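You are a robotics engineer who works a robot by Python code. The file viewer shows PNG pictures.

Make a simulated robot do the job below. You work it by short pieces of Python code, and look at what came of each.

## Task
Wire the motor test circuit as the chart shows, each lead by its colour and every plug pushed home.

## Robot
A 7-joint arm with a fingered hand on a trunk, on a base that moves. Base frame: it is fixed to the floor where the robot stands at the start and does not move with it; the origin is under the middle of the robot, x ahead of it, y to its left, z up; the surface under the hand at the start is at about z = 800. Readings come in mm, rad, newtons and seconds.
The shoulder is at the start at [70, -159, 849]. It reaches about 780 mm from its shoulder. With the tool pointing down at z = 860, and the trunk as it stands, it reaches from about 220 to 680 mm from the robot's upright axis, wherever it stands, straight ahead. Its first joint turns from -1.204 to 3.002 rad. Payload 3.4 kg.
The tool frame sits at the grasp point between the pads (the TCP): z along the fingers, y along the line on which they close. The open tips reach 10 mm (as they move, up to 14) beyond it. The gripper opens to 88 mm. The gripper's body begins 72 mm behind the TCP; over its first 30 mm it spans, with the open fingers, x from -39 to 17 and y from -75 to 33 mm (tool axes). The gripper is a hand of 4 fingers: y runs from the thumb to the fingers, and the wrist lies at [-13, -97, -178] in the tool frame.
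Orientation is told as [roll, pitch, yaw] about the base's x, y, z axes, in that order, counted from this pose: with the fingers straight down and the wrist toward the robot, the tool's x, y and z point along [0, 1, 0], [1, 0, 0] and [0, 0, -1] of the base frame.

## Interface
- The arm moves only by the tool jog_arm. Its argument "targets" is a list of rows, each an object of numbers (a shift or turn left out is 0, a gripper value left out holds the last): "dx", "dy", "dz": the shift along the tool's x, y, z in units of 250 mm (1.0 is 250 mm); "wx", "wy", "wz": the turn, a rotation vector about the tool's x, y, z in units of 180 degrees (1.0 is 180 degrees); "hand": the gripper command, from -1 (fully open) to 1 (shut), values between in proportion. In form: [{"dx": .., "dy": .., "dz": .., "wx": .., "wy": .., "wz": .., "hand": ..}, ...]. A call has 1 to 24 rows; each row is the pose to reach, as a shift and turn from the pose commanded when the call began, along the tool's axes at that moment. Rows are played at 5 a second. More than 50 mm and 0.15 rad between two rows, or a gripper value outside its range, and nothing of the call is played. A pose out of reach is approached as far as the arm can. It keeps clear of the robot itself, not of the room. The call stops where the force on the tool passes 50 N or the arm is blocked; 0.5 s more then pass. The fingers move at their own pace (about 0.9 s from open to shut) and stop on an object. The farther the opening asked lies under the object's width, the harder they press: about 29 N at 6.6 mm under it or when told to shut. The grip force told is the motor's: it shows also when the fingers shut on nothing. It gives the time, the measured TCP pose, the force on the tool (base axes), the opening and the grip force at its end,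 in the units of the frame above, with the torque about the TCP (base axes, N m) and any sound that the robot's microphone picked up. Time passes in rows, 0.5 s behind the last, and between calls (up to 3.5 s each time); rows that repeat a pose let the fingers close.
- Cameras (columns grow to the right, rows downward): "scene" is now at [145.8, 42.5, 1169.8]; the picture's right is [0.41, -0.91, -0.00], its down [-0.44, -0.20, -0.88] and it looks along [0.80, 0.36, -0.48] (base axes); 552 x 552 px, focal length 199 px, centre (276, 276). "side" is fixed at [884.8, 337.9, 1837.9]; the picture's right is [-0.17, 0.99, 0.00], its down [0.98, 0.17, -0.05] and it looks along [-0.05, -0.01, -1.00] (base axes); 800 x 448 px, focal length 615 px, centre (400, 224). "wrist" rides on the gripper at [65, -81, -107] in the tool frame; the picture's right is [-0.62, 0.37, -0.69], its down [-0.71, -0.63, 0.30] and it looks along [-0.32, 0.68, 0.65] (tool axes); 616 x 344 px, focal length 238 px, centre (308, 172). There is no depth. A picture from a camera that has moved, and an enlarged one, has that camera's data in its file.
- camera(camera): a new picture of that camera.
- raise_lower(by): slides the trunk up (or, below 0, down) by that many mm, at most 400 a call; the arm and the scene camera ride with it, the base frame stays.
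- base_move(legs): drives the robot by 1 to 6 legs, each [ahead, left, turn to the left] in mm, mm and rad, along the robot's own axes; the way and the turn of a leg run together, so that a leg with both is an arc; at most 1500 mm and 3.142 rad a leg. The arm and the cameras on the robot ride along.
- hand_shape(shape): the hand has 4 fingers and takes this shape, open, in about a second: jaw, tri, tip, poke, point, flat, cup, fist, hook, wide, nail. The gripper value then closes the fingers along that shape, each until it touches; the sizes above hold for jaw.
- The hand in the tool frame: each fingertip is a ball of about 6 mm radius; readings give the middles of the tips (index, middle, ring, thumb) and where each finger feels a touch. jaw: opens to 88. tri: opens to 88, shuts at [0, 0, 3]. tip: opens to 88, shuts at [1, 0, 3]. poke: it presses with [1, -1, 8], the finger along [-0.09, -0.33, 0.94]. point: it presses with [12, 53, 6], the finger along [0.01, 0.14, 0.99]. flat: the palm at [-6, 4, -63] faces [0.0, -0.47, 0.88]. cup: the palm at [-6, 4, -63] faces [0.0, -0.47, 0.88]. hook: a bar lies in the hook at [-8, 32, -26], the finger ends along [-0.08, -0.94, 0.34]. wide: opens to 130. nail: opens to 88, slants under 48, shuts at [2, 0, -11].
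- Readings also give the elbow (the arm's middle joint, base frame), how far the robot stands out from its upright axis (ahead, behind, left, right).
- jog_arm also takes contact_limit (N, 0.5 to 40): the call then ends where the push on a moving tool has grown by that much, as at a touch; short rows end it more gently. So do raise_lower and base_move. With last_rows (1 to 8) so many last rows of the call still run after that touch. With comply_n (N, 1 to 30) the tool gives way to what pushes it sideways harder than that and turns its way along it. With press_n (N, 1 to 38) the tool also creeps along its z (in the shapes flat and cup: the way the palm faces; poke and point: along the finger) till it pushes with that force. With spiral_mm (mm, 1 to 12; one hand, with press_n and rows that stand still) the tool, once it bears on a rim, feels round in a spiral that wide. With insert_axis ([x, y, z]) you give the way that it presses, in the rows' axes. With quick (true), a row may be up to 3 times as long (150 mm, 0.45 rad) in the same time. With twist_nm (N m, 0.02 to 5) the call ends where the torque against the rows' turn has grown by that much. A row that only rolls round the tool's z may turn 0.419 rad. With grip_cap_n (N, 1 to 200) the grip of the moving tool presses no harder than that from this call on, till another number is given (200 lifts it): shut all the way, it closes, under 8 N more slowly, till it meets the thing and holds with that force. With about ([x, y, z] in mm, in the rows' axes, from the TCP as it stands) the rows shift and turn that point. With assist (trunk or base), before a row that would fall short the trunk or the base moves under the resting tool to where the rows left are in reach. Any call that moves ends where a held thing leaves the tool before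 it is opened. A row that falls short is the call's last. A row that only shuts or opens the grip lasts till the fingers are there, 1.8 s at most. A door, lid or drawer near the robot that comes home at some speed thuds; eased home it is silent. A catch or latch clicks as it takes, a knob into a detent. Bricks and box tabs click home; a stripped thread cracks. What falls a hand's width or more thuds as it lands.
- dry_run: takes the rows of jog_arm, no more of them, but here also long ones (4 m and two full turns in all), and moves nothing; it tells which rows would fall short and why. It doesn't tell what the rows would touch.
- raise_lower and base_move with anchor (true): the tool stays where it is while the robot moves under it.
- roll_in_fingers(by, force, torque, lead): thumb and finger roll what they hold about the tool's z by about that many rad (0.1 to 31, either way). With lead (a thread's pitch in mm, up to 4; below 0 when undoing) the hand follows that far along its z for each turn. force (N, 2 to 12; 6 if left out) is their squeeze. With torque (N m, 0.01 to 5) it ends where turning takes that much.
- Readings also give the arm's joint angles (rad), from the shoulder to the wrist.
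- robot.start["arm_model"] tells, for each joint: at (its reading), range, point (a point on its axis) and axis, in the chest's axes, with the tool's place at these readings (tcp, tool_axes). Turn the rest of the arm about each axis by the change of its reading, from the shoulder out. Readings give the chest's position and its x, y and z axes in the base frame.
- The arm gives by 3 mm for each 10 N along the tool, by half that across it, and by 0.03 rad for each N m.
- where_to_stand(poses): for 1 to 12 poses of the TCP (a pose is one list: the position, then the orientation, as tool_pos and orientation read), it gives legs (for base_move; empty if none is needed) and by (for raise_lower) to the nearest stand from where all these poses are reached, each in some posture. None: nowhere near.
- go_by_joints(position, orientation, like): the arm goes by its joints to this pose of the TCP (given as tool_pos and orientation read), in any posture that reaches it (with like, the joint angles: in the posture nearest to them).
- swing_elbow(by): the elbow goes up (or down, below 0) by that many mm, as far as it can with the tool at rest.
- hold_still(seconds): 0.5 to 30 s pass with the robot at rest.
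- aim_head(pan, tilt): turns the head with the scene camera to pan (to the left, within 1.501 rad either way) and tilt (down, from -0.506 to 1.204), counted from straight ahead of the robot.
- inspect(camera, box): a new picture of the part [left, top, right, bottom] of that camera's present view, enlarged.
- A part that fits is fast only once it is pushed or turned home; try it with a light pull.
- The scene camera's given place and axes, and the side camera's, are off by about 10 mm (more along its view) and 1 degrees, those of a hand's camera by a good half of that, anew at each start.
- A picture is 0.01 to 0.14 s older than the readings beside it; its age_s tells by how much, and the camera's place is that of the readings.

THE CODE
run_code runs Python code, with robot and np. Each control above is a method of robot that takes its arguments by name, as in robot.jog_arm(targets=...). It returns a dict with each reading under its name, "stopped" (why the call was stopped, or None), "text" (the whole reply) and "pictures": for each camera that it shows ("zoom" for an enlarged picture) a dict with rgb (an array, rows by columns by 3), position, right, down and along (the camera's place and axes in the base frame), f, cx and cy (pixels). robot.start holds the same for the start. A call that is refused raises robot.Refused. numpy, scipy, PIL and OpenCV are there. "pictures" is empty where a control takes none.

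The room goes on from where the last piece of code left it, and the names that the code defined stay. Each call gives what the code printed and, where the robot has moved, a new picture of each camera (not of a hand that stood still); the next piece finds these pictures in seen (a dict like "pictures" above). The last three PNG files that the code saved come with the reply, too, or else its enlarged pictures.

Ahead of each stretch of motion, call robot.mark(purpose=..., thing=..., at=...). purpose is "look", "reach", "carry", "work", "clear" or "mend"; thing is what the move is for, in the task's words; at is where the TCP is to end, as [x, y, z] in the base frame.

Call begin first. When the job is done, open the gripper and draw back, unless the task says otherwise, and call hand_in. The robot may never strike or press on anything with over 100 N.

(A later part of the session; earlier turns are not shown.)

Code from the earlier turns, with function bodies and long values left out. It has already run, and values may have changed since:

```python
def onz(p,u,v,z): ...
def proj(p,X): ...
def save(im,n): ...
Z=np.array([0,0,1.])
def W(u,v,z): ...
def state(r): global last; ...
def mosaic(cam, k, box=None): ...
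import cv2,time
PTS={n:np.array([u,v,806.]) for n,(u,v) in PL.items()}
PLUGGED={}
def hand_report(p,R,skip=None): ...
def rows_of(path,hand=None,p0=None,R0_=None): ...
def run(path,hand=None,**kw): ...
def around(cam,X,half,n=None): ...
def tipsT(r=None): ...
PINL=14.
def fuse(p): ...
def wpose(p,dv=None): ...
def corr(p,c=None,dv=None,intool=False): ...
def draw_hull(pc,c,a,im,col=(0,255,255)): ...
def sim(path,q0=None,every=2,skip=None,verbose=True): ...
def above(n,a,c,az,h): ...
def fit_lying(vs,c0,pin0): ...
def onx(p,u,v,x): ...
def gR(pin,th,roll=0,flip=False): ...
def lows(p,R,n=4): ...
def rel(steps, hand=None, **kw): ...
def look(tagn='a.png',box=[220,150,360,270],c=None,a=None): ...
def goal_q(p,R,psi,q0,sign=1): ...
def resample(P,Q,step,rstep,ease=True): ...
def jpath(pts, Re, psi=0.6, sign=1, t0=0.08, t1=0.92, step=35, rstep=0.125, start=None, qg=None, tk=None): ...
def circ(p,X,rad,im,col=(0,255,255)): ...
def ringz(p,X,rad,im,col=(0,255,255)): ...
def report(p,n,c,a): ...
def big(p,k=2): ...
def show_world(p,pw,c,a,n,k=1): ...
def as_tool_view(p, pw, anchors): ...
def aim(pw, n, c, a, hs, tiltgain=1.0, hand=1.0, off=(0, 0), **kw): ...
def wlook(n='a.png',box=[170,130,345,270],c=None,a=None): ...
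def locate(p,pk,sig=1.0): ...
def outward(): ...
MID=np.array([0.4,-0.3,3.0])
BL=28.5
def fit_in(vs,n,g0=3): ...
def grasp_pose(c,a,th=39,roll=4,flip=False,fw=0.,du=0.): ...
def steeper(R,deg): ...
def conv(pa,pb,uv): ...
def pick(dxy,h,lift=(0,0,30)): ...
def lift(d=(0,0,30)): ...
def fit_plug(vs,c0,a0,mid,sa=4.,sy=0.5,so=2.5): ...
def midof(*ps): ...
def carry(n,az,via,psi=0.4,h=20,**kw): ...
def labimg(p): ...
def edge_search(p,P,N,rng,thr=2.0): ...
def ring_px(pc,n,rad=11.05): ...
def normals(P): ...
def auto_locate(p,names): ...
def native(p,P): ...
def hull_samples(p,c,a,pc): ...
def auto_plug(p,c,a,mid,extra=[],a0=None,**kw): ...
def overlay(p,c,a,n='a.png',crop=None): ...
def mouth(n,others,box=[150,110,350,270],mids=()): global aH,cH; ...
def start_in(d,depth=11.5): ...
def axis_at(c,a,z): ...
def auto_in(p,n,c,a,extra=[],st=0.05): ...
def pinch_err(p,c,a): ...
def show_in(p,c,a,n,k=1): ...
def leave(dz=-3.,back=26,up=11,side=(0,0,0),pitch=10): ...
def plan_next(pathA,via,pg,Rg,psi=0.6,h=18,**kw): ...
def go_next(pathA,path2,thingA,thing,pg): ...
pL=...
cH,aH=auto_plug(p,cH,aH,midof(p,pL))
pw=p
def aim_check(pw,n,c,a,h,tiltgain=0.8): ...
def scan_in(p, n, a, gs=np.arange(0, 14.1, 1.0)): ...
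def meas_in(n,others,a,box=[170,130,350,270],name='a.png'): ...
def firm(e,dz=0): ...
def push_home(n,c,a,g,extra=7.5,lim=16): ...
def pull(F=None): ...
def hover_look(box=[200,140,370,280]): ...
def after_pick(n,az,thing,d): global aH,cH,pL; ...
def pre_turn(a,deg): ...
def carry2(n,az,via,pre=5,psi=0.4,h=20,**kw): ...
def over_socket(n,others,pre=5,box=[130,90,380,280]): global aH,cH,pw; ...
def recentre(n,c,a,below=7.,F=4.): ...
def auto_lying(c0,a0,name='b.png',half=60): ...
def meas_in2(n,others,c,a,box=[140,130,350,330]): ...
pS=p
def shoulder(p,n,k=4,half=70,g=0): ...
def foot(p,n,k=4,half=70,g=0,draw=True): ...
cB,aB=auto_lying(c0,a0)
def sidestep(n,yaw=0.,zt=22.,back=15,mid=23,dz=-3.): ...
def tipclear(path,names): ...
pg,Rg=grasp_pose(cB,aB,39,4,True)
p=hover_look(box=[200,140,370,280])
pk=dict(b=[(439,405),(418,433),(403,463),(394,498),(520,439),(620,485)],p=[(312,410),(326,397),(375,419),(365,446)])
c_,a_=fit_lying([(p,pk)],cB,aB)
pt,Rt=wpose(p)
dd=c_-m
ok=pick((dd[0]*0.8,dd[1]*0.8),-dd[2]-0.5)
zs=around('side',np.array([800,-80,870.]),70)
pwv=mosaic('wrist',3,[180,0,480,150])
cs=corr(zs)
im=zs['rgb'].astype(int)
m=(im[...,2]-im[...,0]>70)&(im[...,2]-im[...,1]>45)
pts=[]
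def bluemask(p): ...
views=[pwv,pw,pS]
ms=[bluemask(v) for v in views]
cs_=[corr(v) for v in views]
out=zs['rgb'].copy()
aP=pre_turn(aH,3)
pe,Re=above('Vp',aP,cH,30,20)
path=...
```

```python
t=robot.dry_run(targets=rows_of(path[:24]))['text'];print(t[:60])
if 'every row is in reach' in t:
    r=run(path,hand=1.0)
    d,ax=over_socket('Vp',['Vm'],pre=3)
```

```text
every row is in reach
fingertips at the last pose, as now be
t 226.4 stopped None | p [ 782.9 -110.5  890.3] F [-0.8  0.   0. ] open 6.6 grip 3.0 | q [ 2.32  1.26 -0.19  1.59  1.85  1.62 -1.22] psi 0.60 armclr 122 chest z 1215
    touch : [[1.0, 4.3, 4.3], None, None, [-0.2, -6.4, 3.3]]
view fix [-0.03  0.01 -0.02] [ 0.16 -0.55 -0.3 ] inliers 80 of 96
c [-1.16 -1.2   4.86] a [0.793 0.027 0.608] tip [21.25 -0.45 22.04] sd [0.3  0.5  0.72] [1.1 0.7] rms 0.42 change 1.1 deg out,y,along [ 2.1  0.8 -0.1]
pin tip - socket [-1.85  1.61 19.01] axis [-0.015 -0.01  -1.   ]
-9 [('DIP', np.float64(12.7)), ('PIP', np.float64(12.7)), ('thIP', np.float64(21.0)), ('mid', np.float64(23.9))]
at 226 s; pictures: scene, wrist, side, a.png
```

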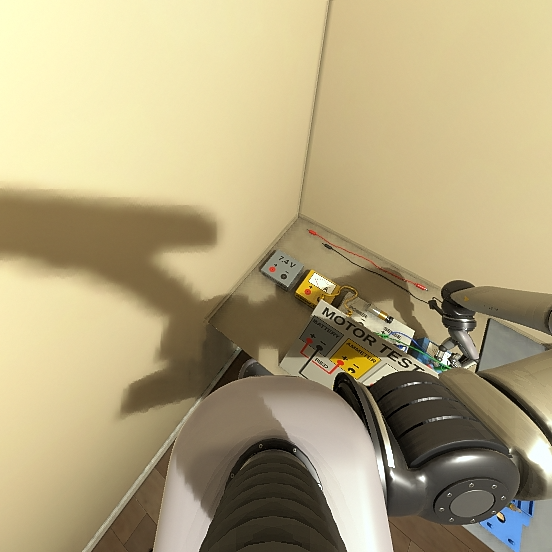

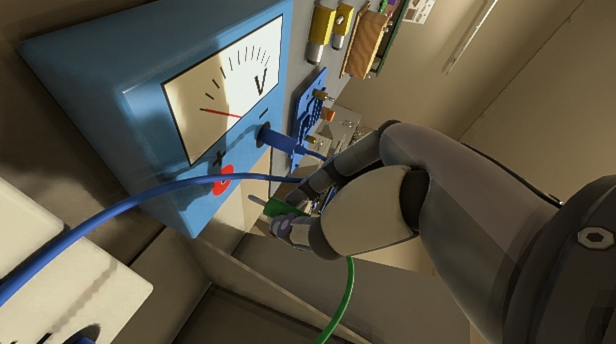

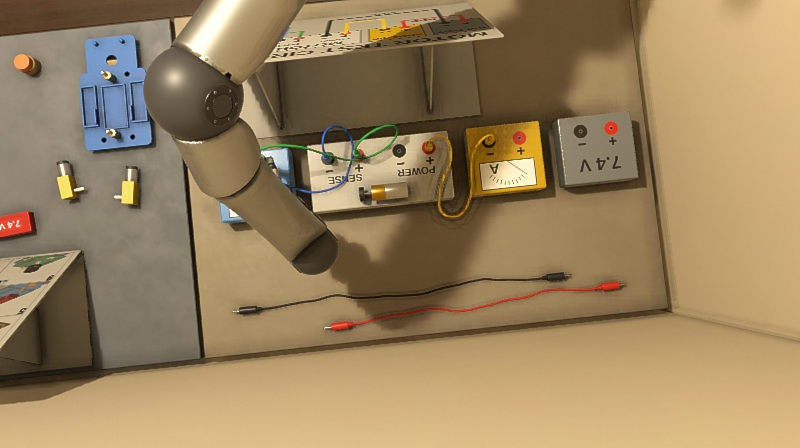

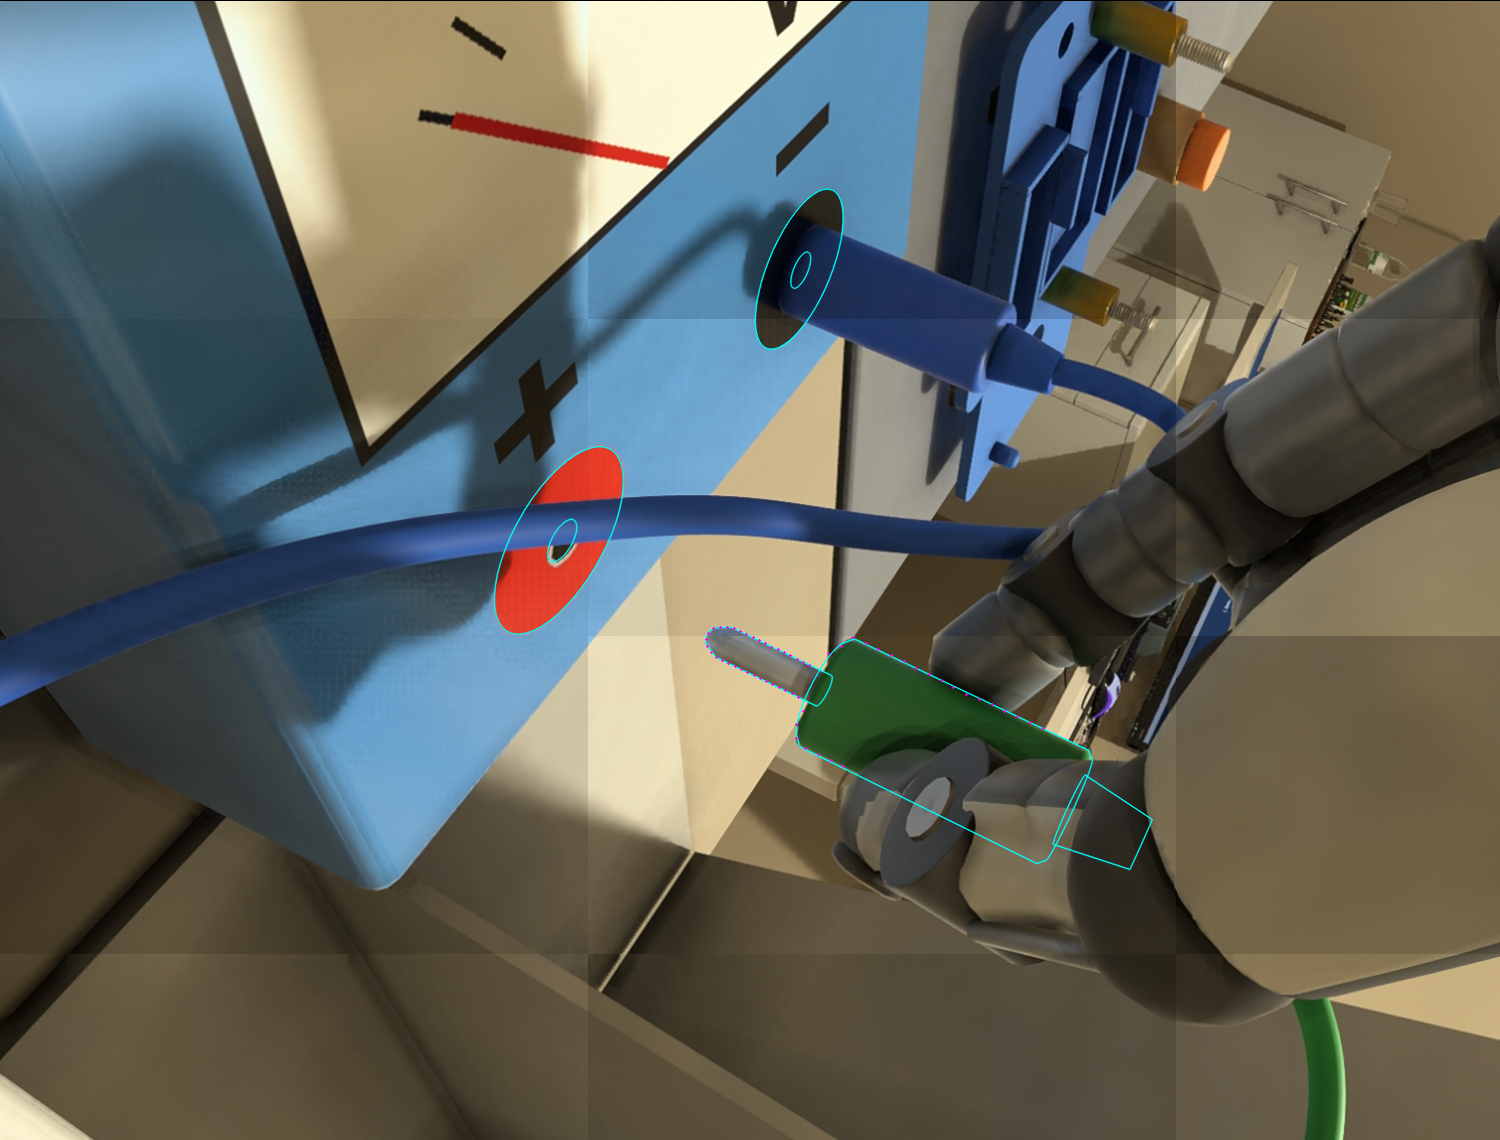

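```python
save(np.hstack([foot(pw,'Vm',3,85),shoulder(pw,'Vm',3,85)]),'b.png')
r=aim(pw,'Vp',cH,aH,[15.5,10.5,6,3.5,2.3],tiltgain=0.6)
p,d,ax=mouth('Vp',['Vm'],mids=(pL,pw))
```

```text
t 227.8 stopped None | p [ 786.9 -112.8  873.6] F [ 0.3 -0.3 -0.5] open 5.9 grip 2.9 | q [ 2.18  1.27 -0.07  1.54  1.84  1.6  -1.23] psi 0.59 armclr 120 chest z 1215
    touch : [[0.0, 4.6, 5.0], None, None, [-0.9, -7.9, 3.8]]
   tips [1.4, 8.4, 2.9] [-0.3, -12.1, 3.1]
view fix [-0.03  0.01 -0.02] [-0.57 -0.71  0.59] inliers 75 of 96
c [-1.45 -1.16  4.93] a [0.799 0.019 0.601] tip [21.12 -0.64 21.92] sd [0.27 0.49 0.7 ] [0.8 0.6] rms 0.44 change 0.7 deg out,y,along [ 2.4  0.8 -0.4]
pin tip - socket [ 0.74 -0.2   3.29] axis [ 0.002  0.002 -1.   ]
at 228 s; pictures: scene, wrist, side, b.png, a.png
```

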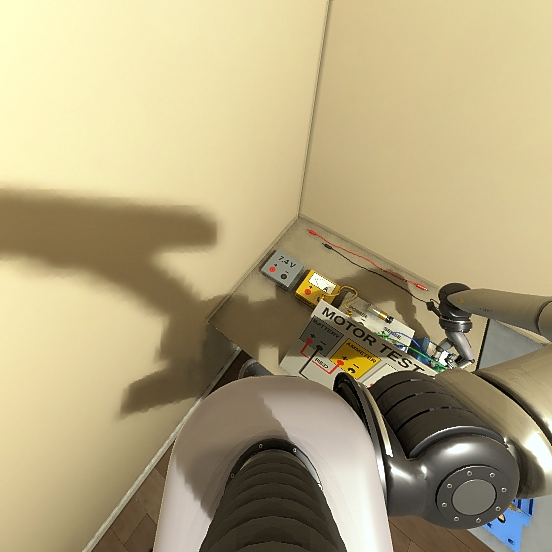

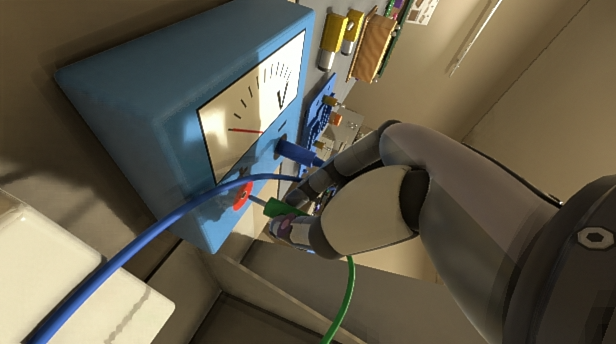

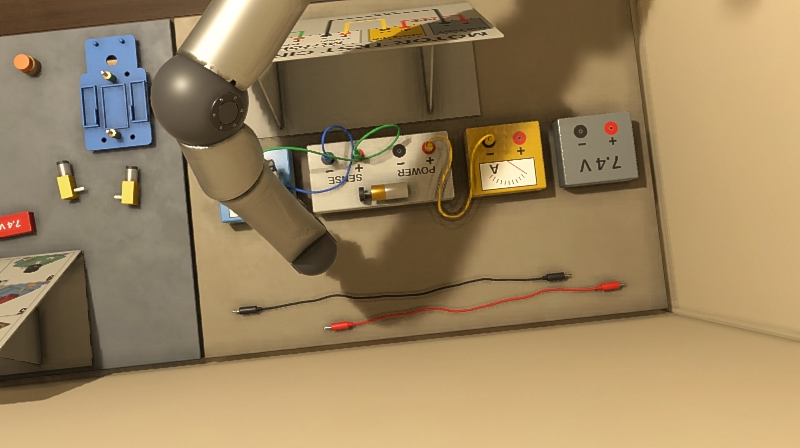

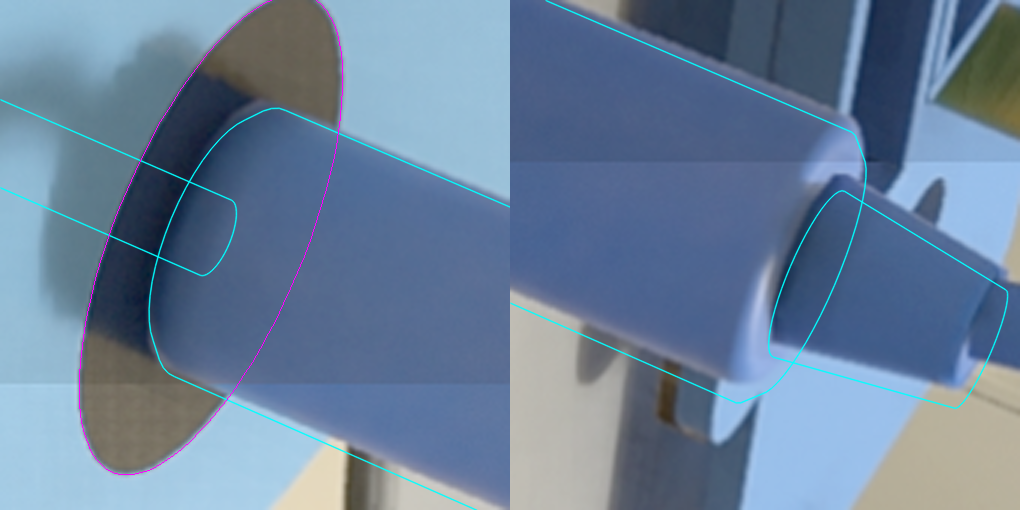

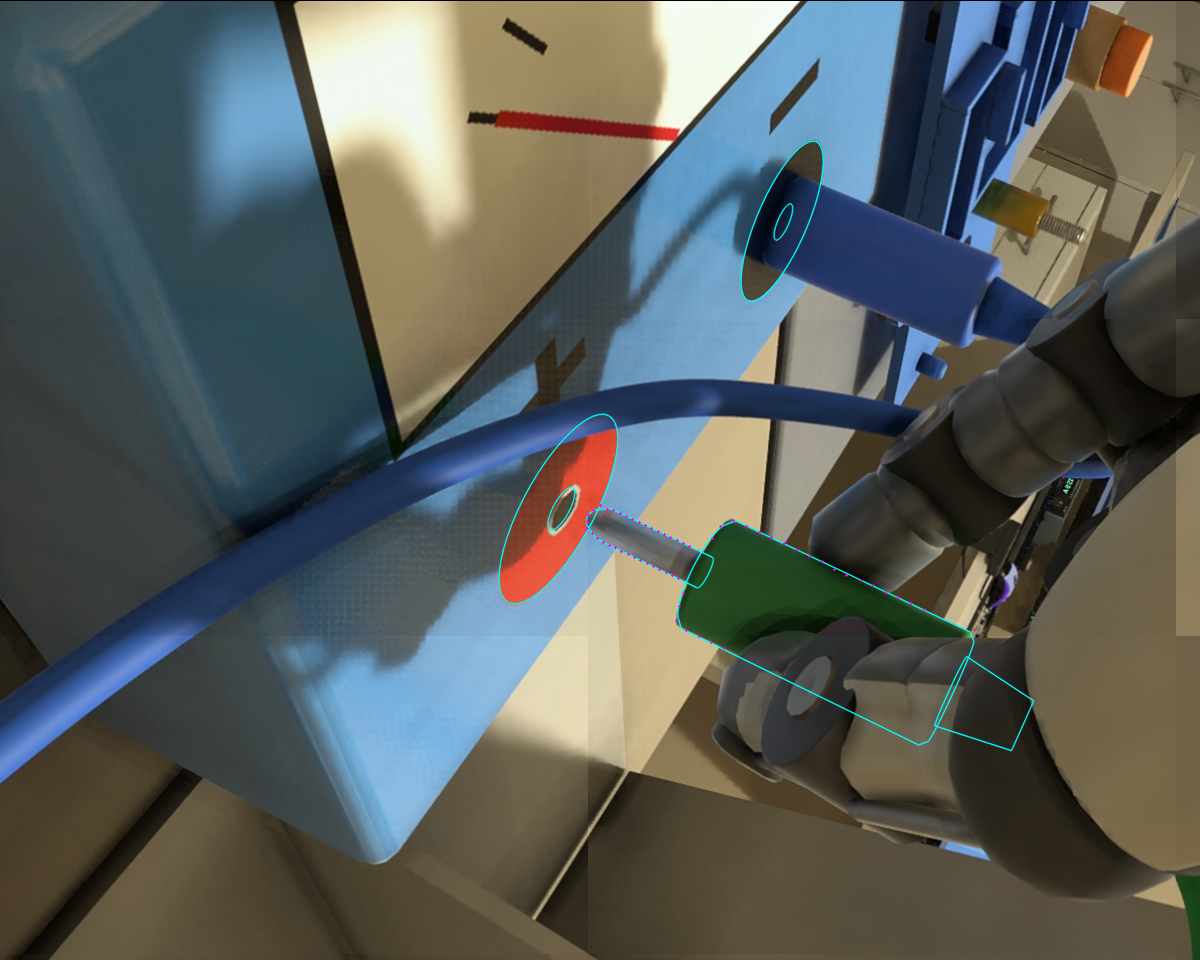

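```python
robot.mark(purpose='work',thing='green plug into voltmeter plus',at=list(W(*(state(last)[0]-Z*17))))
r=start_in(d,11.5)
p,cI,aI,g,e=meas_in('Vp',['Vm'],np.array([0,0,-1.]))
```

```text
t 230.4 stopped stopped in row 10: the force on the tool changed by as much as was asked; the commanded pose now lies on the row's line, as far along as the tool got | p [ 786.9 -112.5  861.3] F [ 0.4 -0.4  2.7] open 3.3 grip 4.6 | q [ 2.05  1.26  0.02  1.5   1.86  1.57 -1.23] psi 0.55 armclr 120 chest z 1215
    touch : [[-0.2, 4.8, 5.0], None, None, [-1.4, -7.3, 3.4]]
    stopped in row 10 : the force on the tool changed by as much as was asked; the commanded pose now lies on the row's line, as far along as the tool got
   tips [0.5, 7.7, 4.5] [-0.1, -11.2, 2.9] [[782.9, -119.8, 858.0], [785.7, -101.1, 859.9]]
view fix [-0.04  0.01 -0.02] [-0.07 -0.02 -0.29] inliers 79 of 96
[0.04 0.52 0.81 1.61 2.14 0.04 0.7  1.14 0.17 0.11 0.06 0.05 0.08 0.24
 0.64]
Vp gap 3.50 axis [ 0.031  0.028 -0.999] rms 1.00
pinch [ 784.6 -112.1  859.2] plug axis - pinch [-3.88  0.92  0.  ] outward 3.96 y -0.55 below shoulder 13.5
at 230 s; pictures: scene, wrist, side, a.png
```

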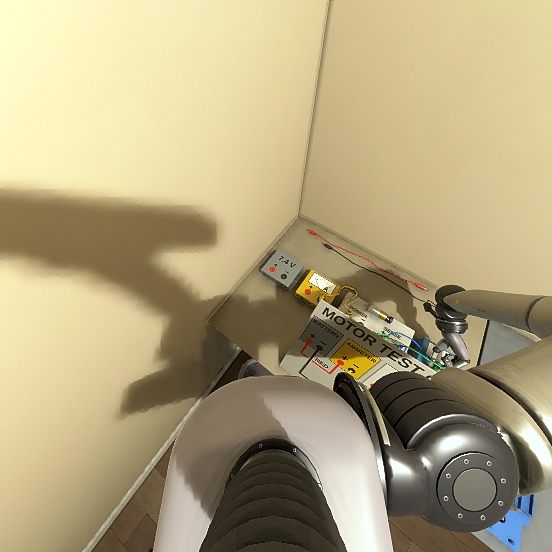

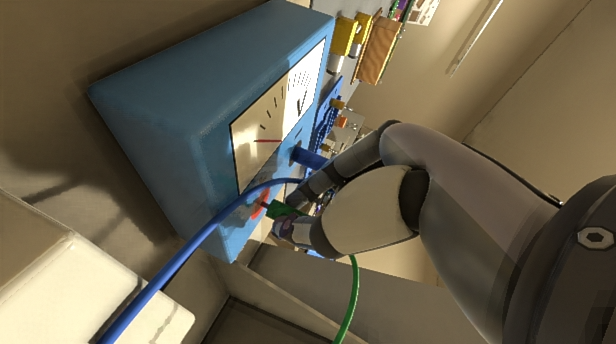

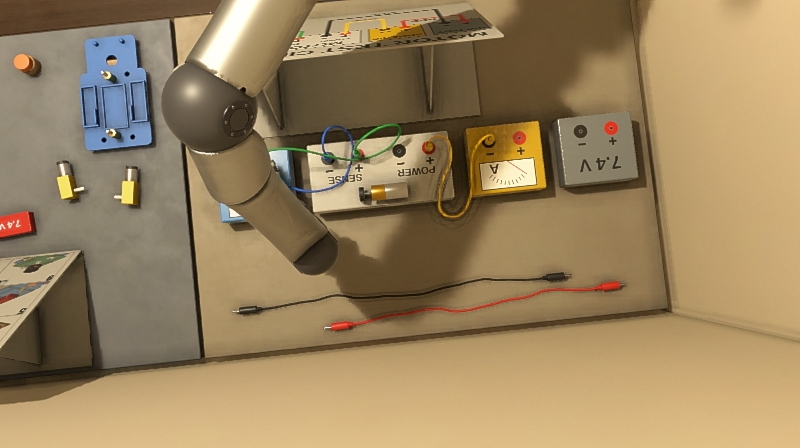

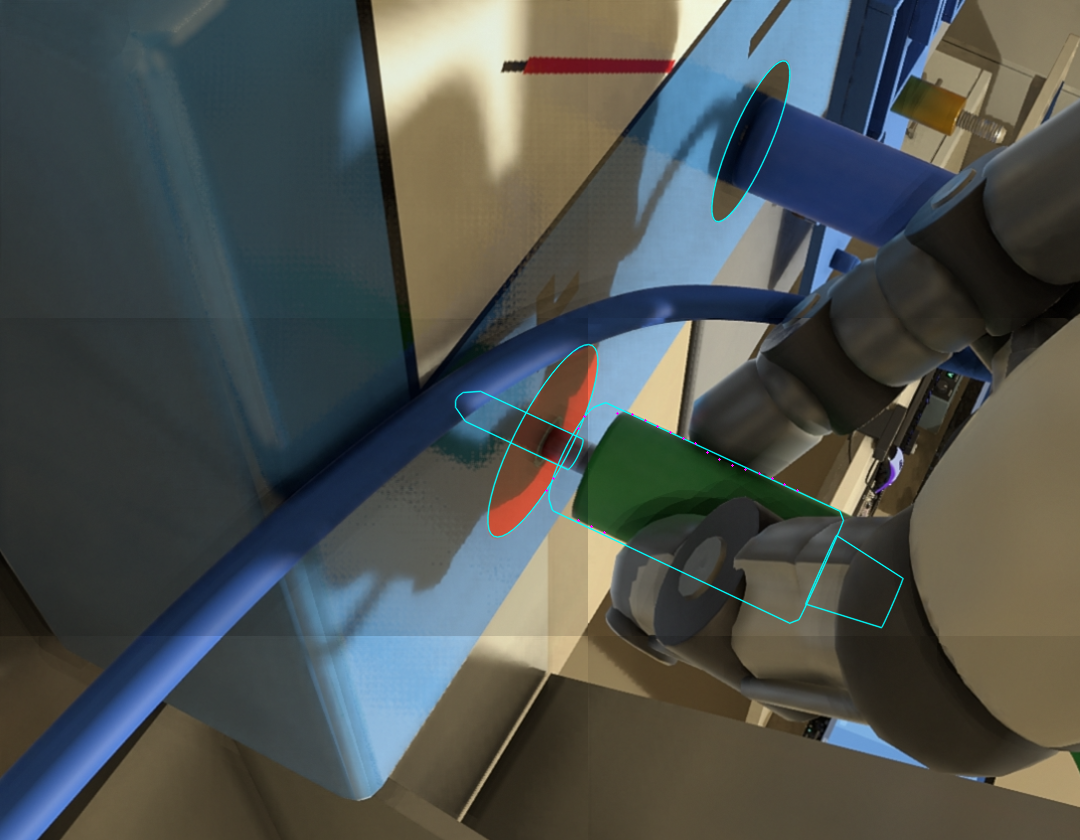

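```python
cI,aI,g=auto_in(p,'Vp',PTS['Vp']+Z*(6.5+BL/2),-Z);e=pinch_err(p,cI,aI)
r=recentre('Vp',cI,aI,F=0.0)
p,cI,aI,g,e=meas_in2('Vp',['Vp','Vm'],cI,aI,box=[170,130,350,270])
```

```text
Vp gap 6.26 axis [ 0.027  0.025 -0.999] rms 0.75
pinch [ 784.6 -112.1  859.2] plug axis - pinch [-3.82  0.97  0.  ] outward 3.90 y -0.60 below shoulder 16.3
shift [-3.7  1.1  9.3]
t 232.2 stopped None | p [ 783.2 -112.5  869.9] F [-0.2 -0.7 -0.4] open 13.8 grip 0.0 | q [ 2.16  1.28 -0.06  1.55  1.83  1.59 -1.22] psi 0.59 armclr 124 chest z 1215
   tips [0.3, 13.4, 4.3] [0.3, -14.2, 2.5] [[778.7, -125.5, 866.8], [782.8, -98.2, 868.4]]
view fix [-0. -0. -0.] [-0.3  -0.06  0.46] inliers 71 of 96
Vp gap 5.83 axis [ 0.052  0.049 -0.997] rms 0.41
pinch [ 780.9 -111.3  867.5] plug axis - pinch [-1.03 -0.73  0.  ] outward 0.94 y 0.83 below shoulder 7.4
at 232 s; pictures: scene, wrist, side, a.png
```

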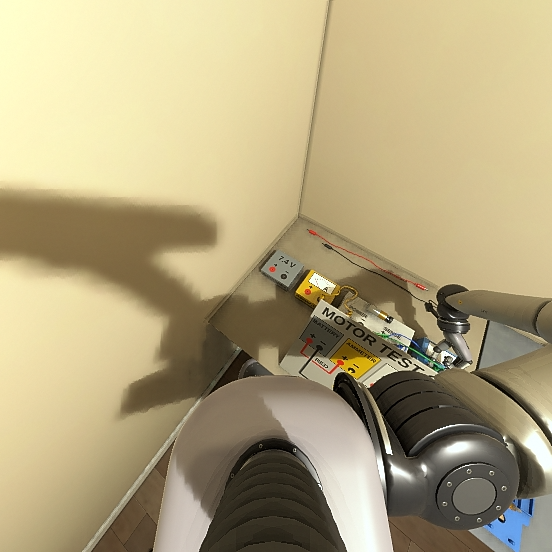

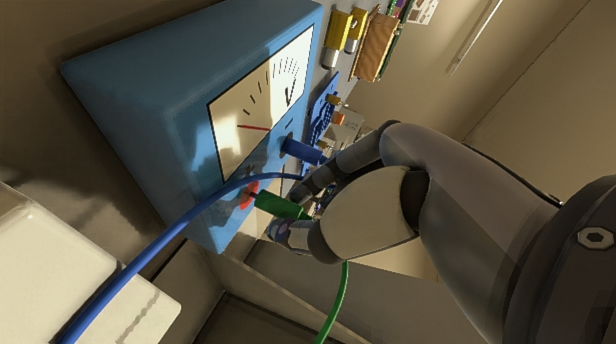

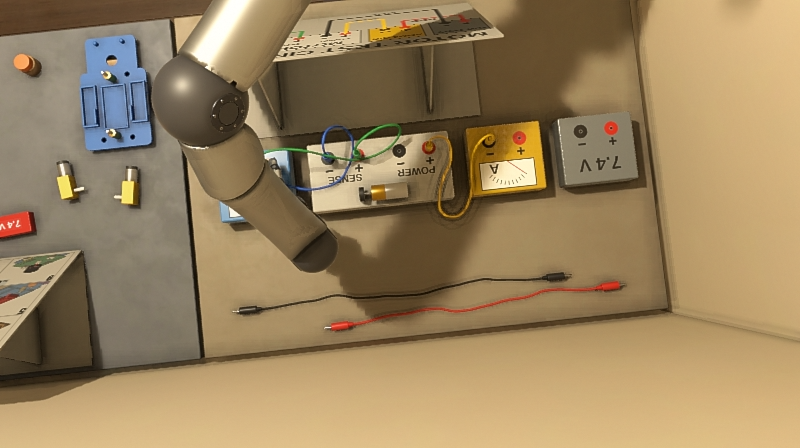

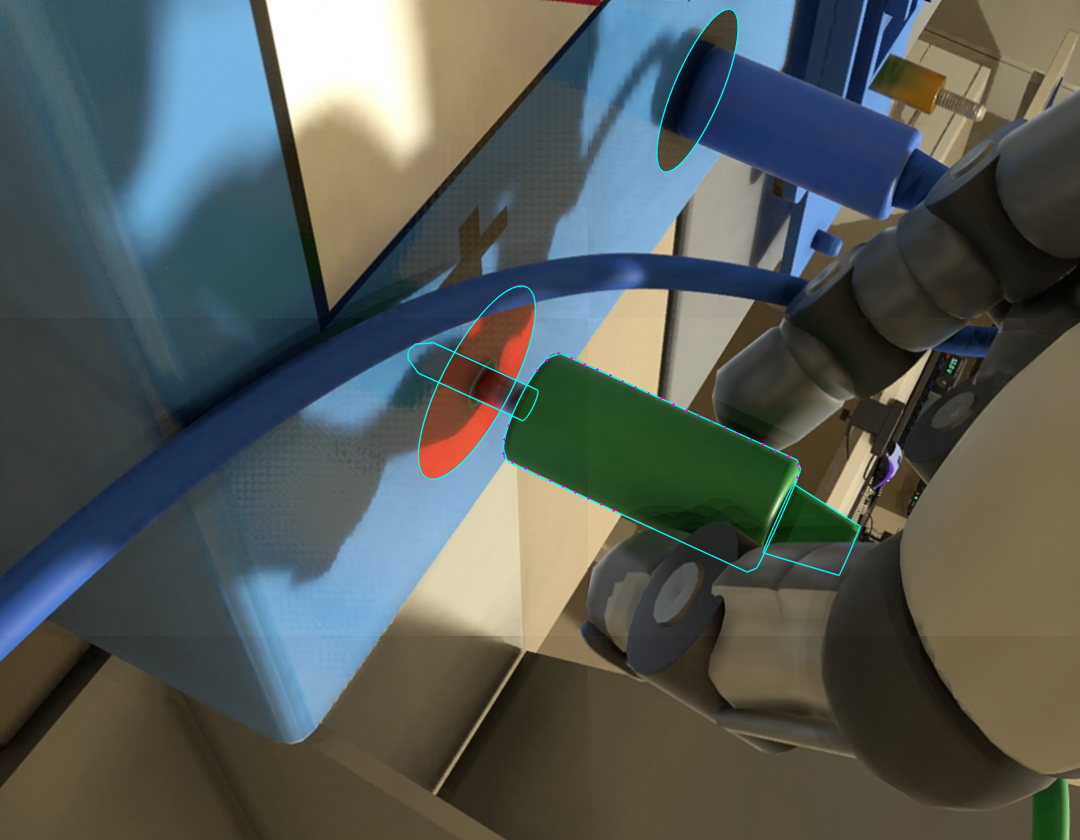

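```python
r=firm(np.array([-0.7,0.2,0]),0.3)
p,cI,aI,g,e=meas_in2('Vp',['Vp','Vm'],cI,aI,box=[170,130,350,270])
```

```text
t 234.6 stopped None | p [ 782.4 -110.4  870.7] F [-0.5  0.1 -0.2] open 4.0 grip 12.2 | q [ 2.17  1.28 -0.07  1.56  1.83  1.59 -1.21] psi 0.59 armclr 125 chest z 1215
    mean force : [-0.09, -0.02, 0.12]
    touch : [[1.0, 5.8, 2.3], None, None, [0.7, -6.8, 2.6]]
   tips [0.9, 9.5, 4.1] [-0.5, -9.2, 3.0] [[778.8, -119.5, 867.3], [780.7, -101.0, 869.5]]
view fix [-0.03  0.01 -0.02] [-0.43 -0.14  0.35] inliers 69 of 96
Vp gap 5.81 axis [ 0.021  0.064 -0.998] rms 0.52
pinch [ 779.6 -110.3  868.3] plug axis - pinch [ 1.14 -2.12  0.  ] outward -1.37 y 2.00 below shoulder 6.7
at 235 s; pictures: scene, wrist, side, a.png
```

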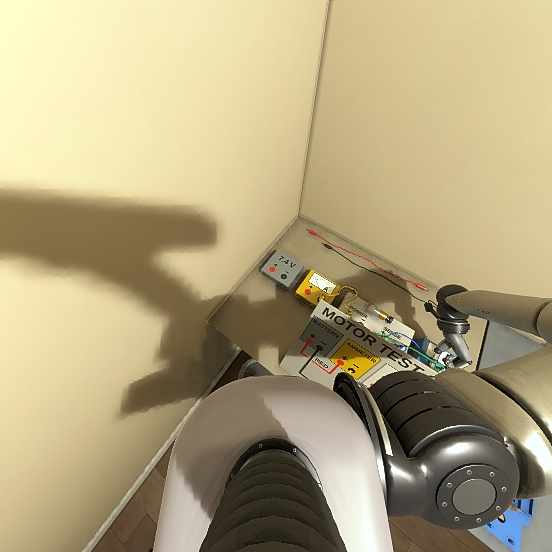

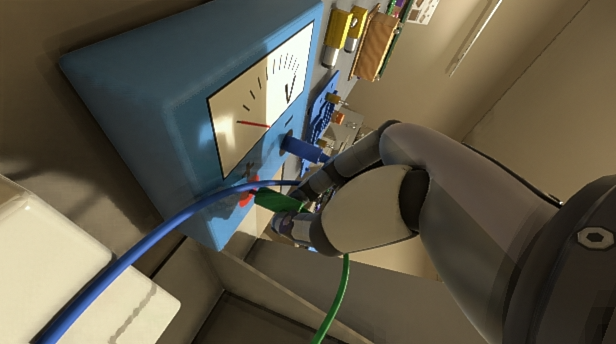

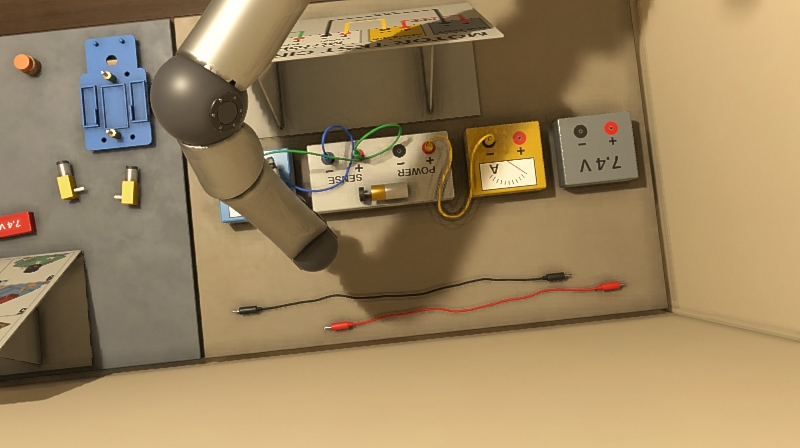

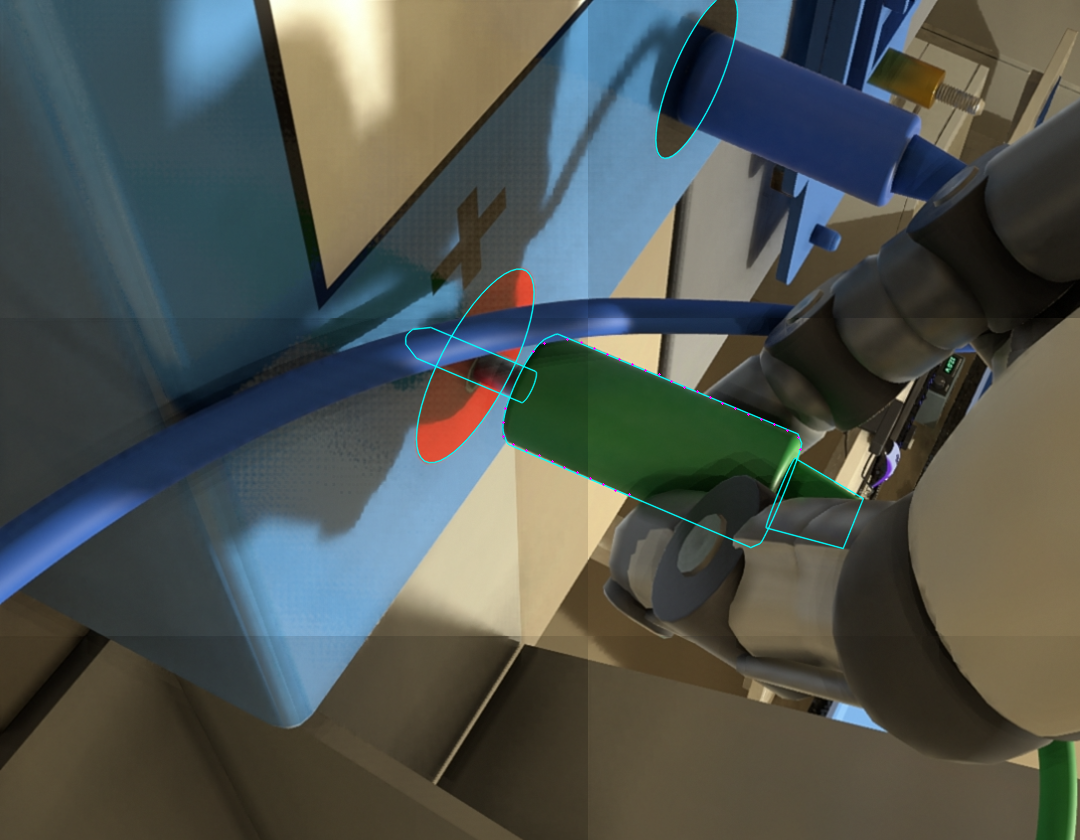

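```python
D=g+7.5;zs_=np.r_[np.arange(1,D,1.6),D,D,D]
r=rel([(0.2,0.3,-z) for z in zs_],hand=1,contact_limit=16)
p=wlook(box=[170,130,350,270]);auto_locate(p,['Vp','Vm']);s0=shoulder(p,'Vp');save(np.hstack([foot(p,'Vp'),s0]),'a.png')
```

```text
t 236.9 stopped None | p [ 781.9 -110.5  860.3] F [-0.4 -0.6 13.2] open 3.8 grip 12.0 | q [ 2.04  1.26  0.02  1.52  1.85  1.56 -1.22] psi 0.56 armclr 122 chest z 1215
    mean force : [-0.71, -0.43, 13.06]
    touch : [[0.9, 6.1, 3.2], None, None, [-1.3, -5.7, 0.9]]
    heard : snap
   tips [0.9, 9.5, 4.1] [-2.6, -9.6, 2.2] [[778.3, -119.6, 857.0], [779.5, -100.6, 861.2]]
view fix [-0.03  0.01 -0.02] [-0.26 -0.05  0.41] inliers 61 of 96
at 237 s; pictures: scene, wrist, side, a.png
```

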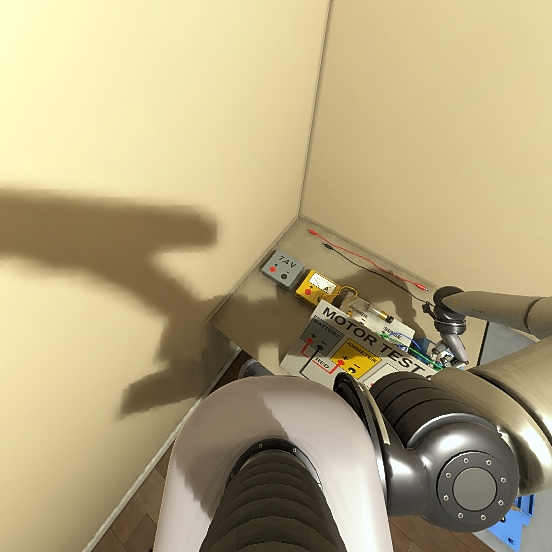

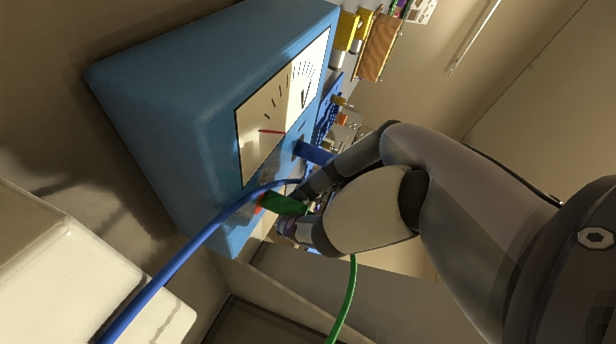

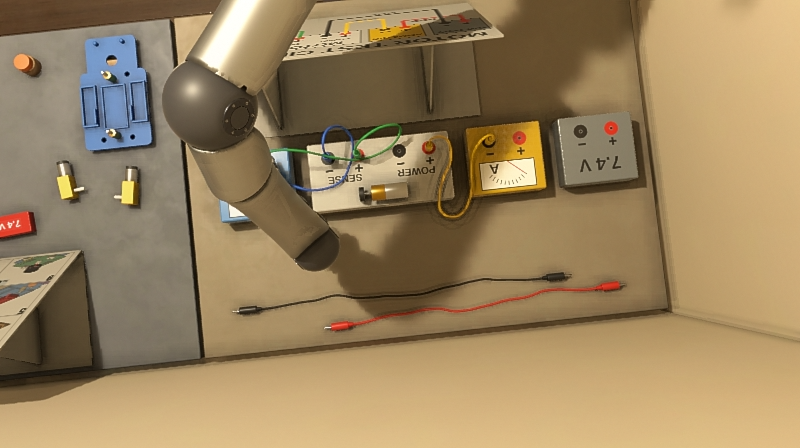

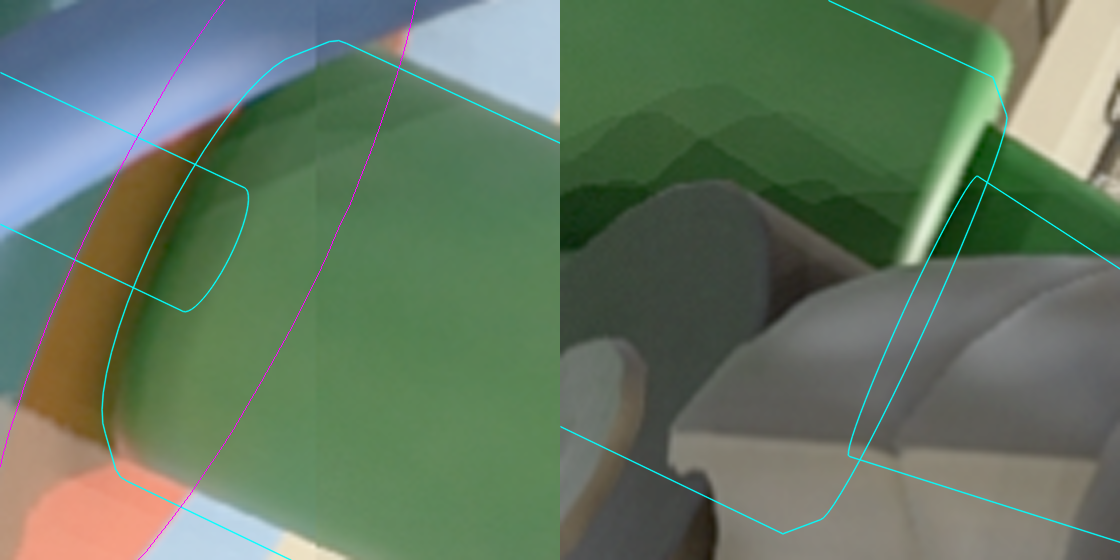

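```python
robot.mark(purpose='work',thing='light pull on the green plug in voltmeter plus',at=list(W(*(state(last)[0]+Z*5))))
r=rel([(-0.2,0.3,4),(-0.3,0.5,8),(-0.3,0.5,11),(-0.3,0.5,11.5),(-0.3,0.5,11.5)],hand=1);PLUGGED['Vp']='g'
p=wlook(box=[170,130,350,270]);auto_locate(p,['Vp','Vm']);s1=shoulder(p,'Vp');save(np.hstack([s0,s1]),'a.png')
cB,aB=auto_lying(PTS['k2'],[0,1,0])
pg,Rg=grasp_pose(cB,aB,39,4,False);print(pg,hand_report(pg,Rg))
pathA,p1,R1=leave(dz=-3.5)
for psi in(0.5,0.7):
    path2=plan_next(pathA,[np.array([862,-102,912.]),np.array([935,30,945.]),np.array([985,200,935.]),np.array([1008,312,880.])],pg,Rg,psi=psi,t0=0.06,t1=0.88,step=46)
    sim(pathA+path2,every=3,verbose=psi==0.7)
```

```text
t 238.0 stopped None | p [ 780.  -110.4  865.9] F [-0.8  0.3 -2.8] open 3.6 grip 12.0 | q [ 2.14  1.28 -0.04  1.55  1.83  1.58 -1.21] psi 0.59 armclr 125 chest z 1216
    touch : [[2.2, 5.2, 3.0], None, None, [1.9, -6.4, 1.7]]
   tips [1.4, 8.0, 4.6] [2.3, -10.0, 2.8] [[776.4, -118.0, 861.8], [780.1, -100.2, 862.6]]
view fix [-0.04  0.   -0.  ] [ 0.48 -0.64 -0.12] inliers 65 of 96
lying [1014.6  338.7  806.4] [-0.003  1.     0.   ] rms 0.46 [-0.  0.  0.]
[1015.00727805  336.51995315  808.47967893] (np.float64(34.127911842366984), 'PIP', np.float64(5.36179786663422), 'DIP')
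n 30 min arm 71 env 34 low 5 lim 0.27 | max err 0.2 dq 0.18 end [ 1.64  0.67  0.46  1.43 -0.34  0.39  0.44] psi 0.61 arm 110 env 34 PIP low 23 DIP
0 [ 780. -110.  862.] [ 2.09  1.28 -0.01  1.55  1.84  1.57 -1.2 ] psi 0.58 arm 124 env 79 thIP low 5 mid2 lim 0.44 err 0.0 dq 0.00
3 [ 794. -112.  870.] [ 2.29  1.29 -0.15  1.59  1.79  1.55 -1.15] psi 0.62 arm 125 env 94 DIP low 16 DIP lim 0.46 err 0.1 dq 0.15
6 [ 853. -105.  907.] [ 2.4   1.2  -0.17  1.55  1.79  1.57 -1.14] psi 0.65 arm 87 env 89 camcable low 63 DIP lim 0.44 err 0.1 dq 0.06
9 [897. -62. 931.] [ 2.48  1.04 -0.15  1.78  1.61  1.47 -0.81] psi 0.65 arm 112 env 81 cam low 96 thIP lim 0.49 err 0.1 dq 0.12
12 [923.  -0. 943.] [ 2.44  0.9  -0.05  2.    1.36  1.41 -0.46] psi 0.64 arm 139 env 106 cam low 92 thIP lim 0.51 err 0.1 dq 0.11
15 [944.  55. 945.] [ 2.39  0.83 -0.01  2.16  1.01  1.36 -0.18] psi 0.62 arm 111 env 115 wrist low 100 thIP lim 0.35 err 0.1 dq 0.13
18 [963. 113. 942.] [ 2.35  0.84 -0.01  2.23  0.6   1.27 -0.03] psi 0.62 arm 85 env 89 wrist low 107 thIP lim 0.28 err 0.1 dq 0.14
21 [979. 177. 937.] [ 2.34  0.9  -0.02  2.17  0.22  1.02 -0.  ] psi 0.65 arm 99 env 83 PIP low 127 palm1 lim 0.34 err 0.1 dq 0.11
24 [997. 258. 917.] [ 2.14  0.92  0.19  1.92 -0.03  0.59  0.05] psi 0.70 arm 136 env 55 PIP low 116 DIP lim 0.60 err 0.1 dq 0.15
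27 [1014.  333.  839.] [ 1.65  0.76  0.56  1.48 -0.22  0.37  0.21] psi 0.73 arm 110 env 35 PIP low 35 DIP lim 1.04 err 0.1 dq 0.13
28 [1015.  337.  826.] [ 1.59  0.74  0.59  1.43 -0.25  0.37  0.23] psi 0.74 arm 104 env 34 PIP low 23 DIP lim 1.09 err 0.0 dq 0.06
n 29 min arm 85 env 34 low 5 lim 0.28 | max err 0.1 dq 0.19 end [ 1.59  0.74  0.59  1.43 -0.25  0.37  0.23] psi 0.74 arm 104 env 34 PIP low 23 DIP
at 238 s; pictures: scene, wrist, side, a.png, b.png
```

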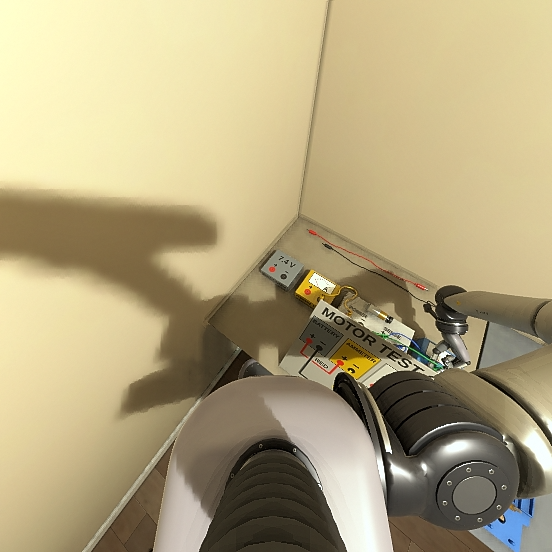

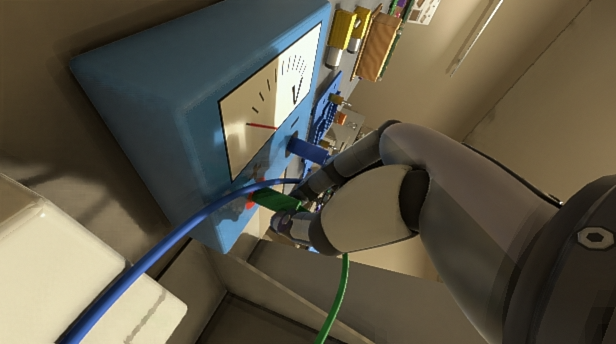

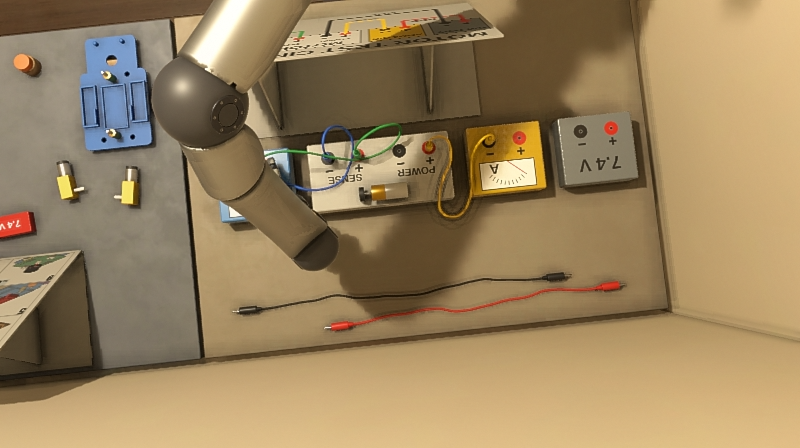

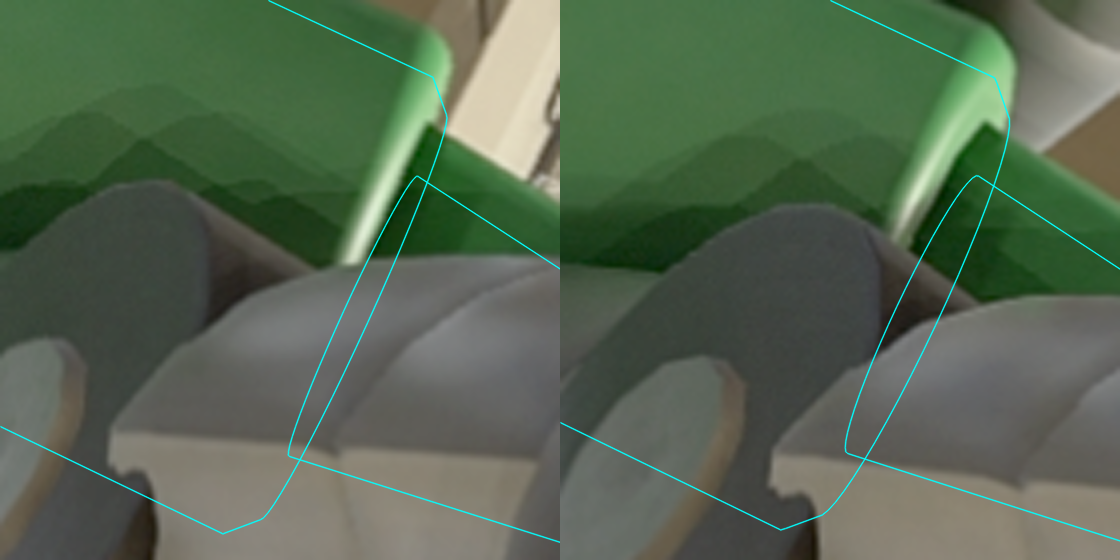

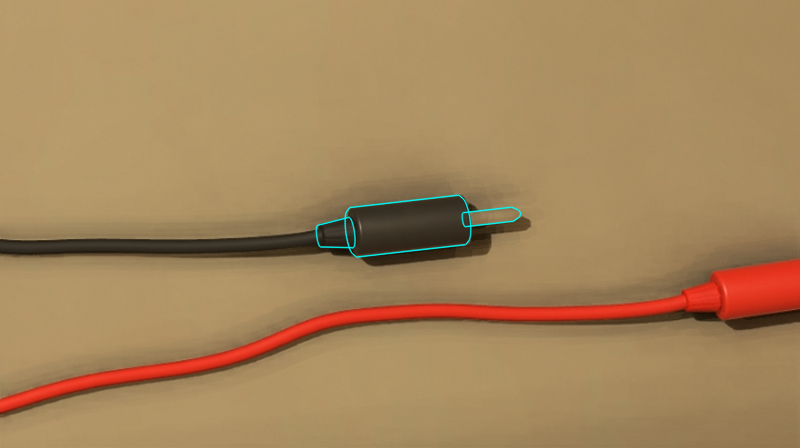

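```python
r=go_next(pathA,path2,'green plug in voltmeter plus','black lead, left plug',pg)
p=hover_look()
def side_tips(n='b.png'):
    zs=around('side',cB,40);im=zs['rgb'].copy();draw_hull(corr(zs),cB,aB,im)
    for t_ in tipsT()[[0,3]]: c_=proj(corr(zs),t_);cv2.circle(im,(int(c_[0]),int(c_[1])),int(6*zs['f']/1015),(255,0,255),1)
    save(im,n)
side_tips()
z=around('side',np.array([790,0,850.]),130,'c.png')
```

```text
t 239.6 stopped None | p [ 806.8 -113.2  880.3] F [-0.6  0.2  0.3] open 17.8 grip 0.0 | q [ 2.45  1.26 -0.29  1.62  1.78  1.51 -1.11] psi 0.62 armclr 122 chest z 1215
every row is in reach
fingertips at the last pose, as now bent (base frame): [[901.0, 603.0, 821.0], [895.0, 566.0, 851.0], [896.0, 551.0, 849.0], [872.0, 593.0, 825.0]]
t 245.0 stopped None | p [1014.4  336.   824.6] F [ 0.8 -0.4  0.4] open 17.7 grip 0.0 | q [ 1.58  0.75  0.6   1.42 -0.25  0.36  0.22] psi 0.75 armclr 105 chest z 1217
pinch - plug [-0.2 -1.  16.8] tips [-0.5 -0.7 16.1]
at 245 s; pictures: scene, wrist, side, a.png, b.png, c.png
```

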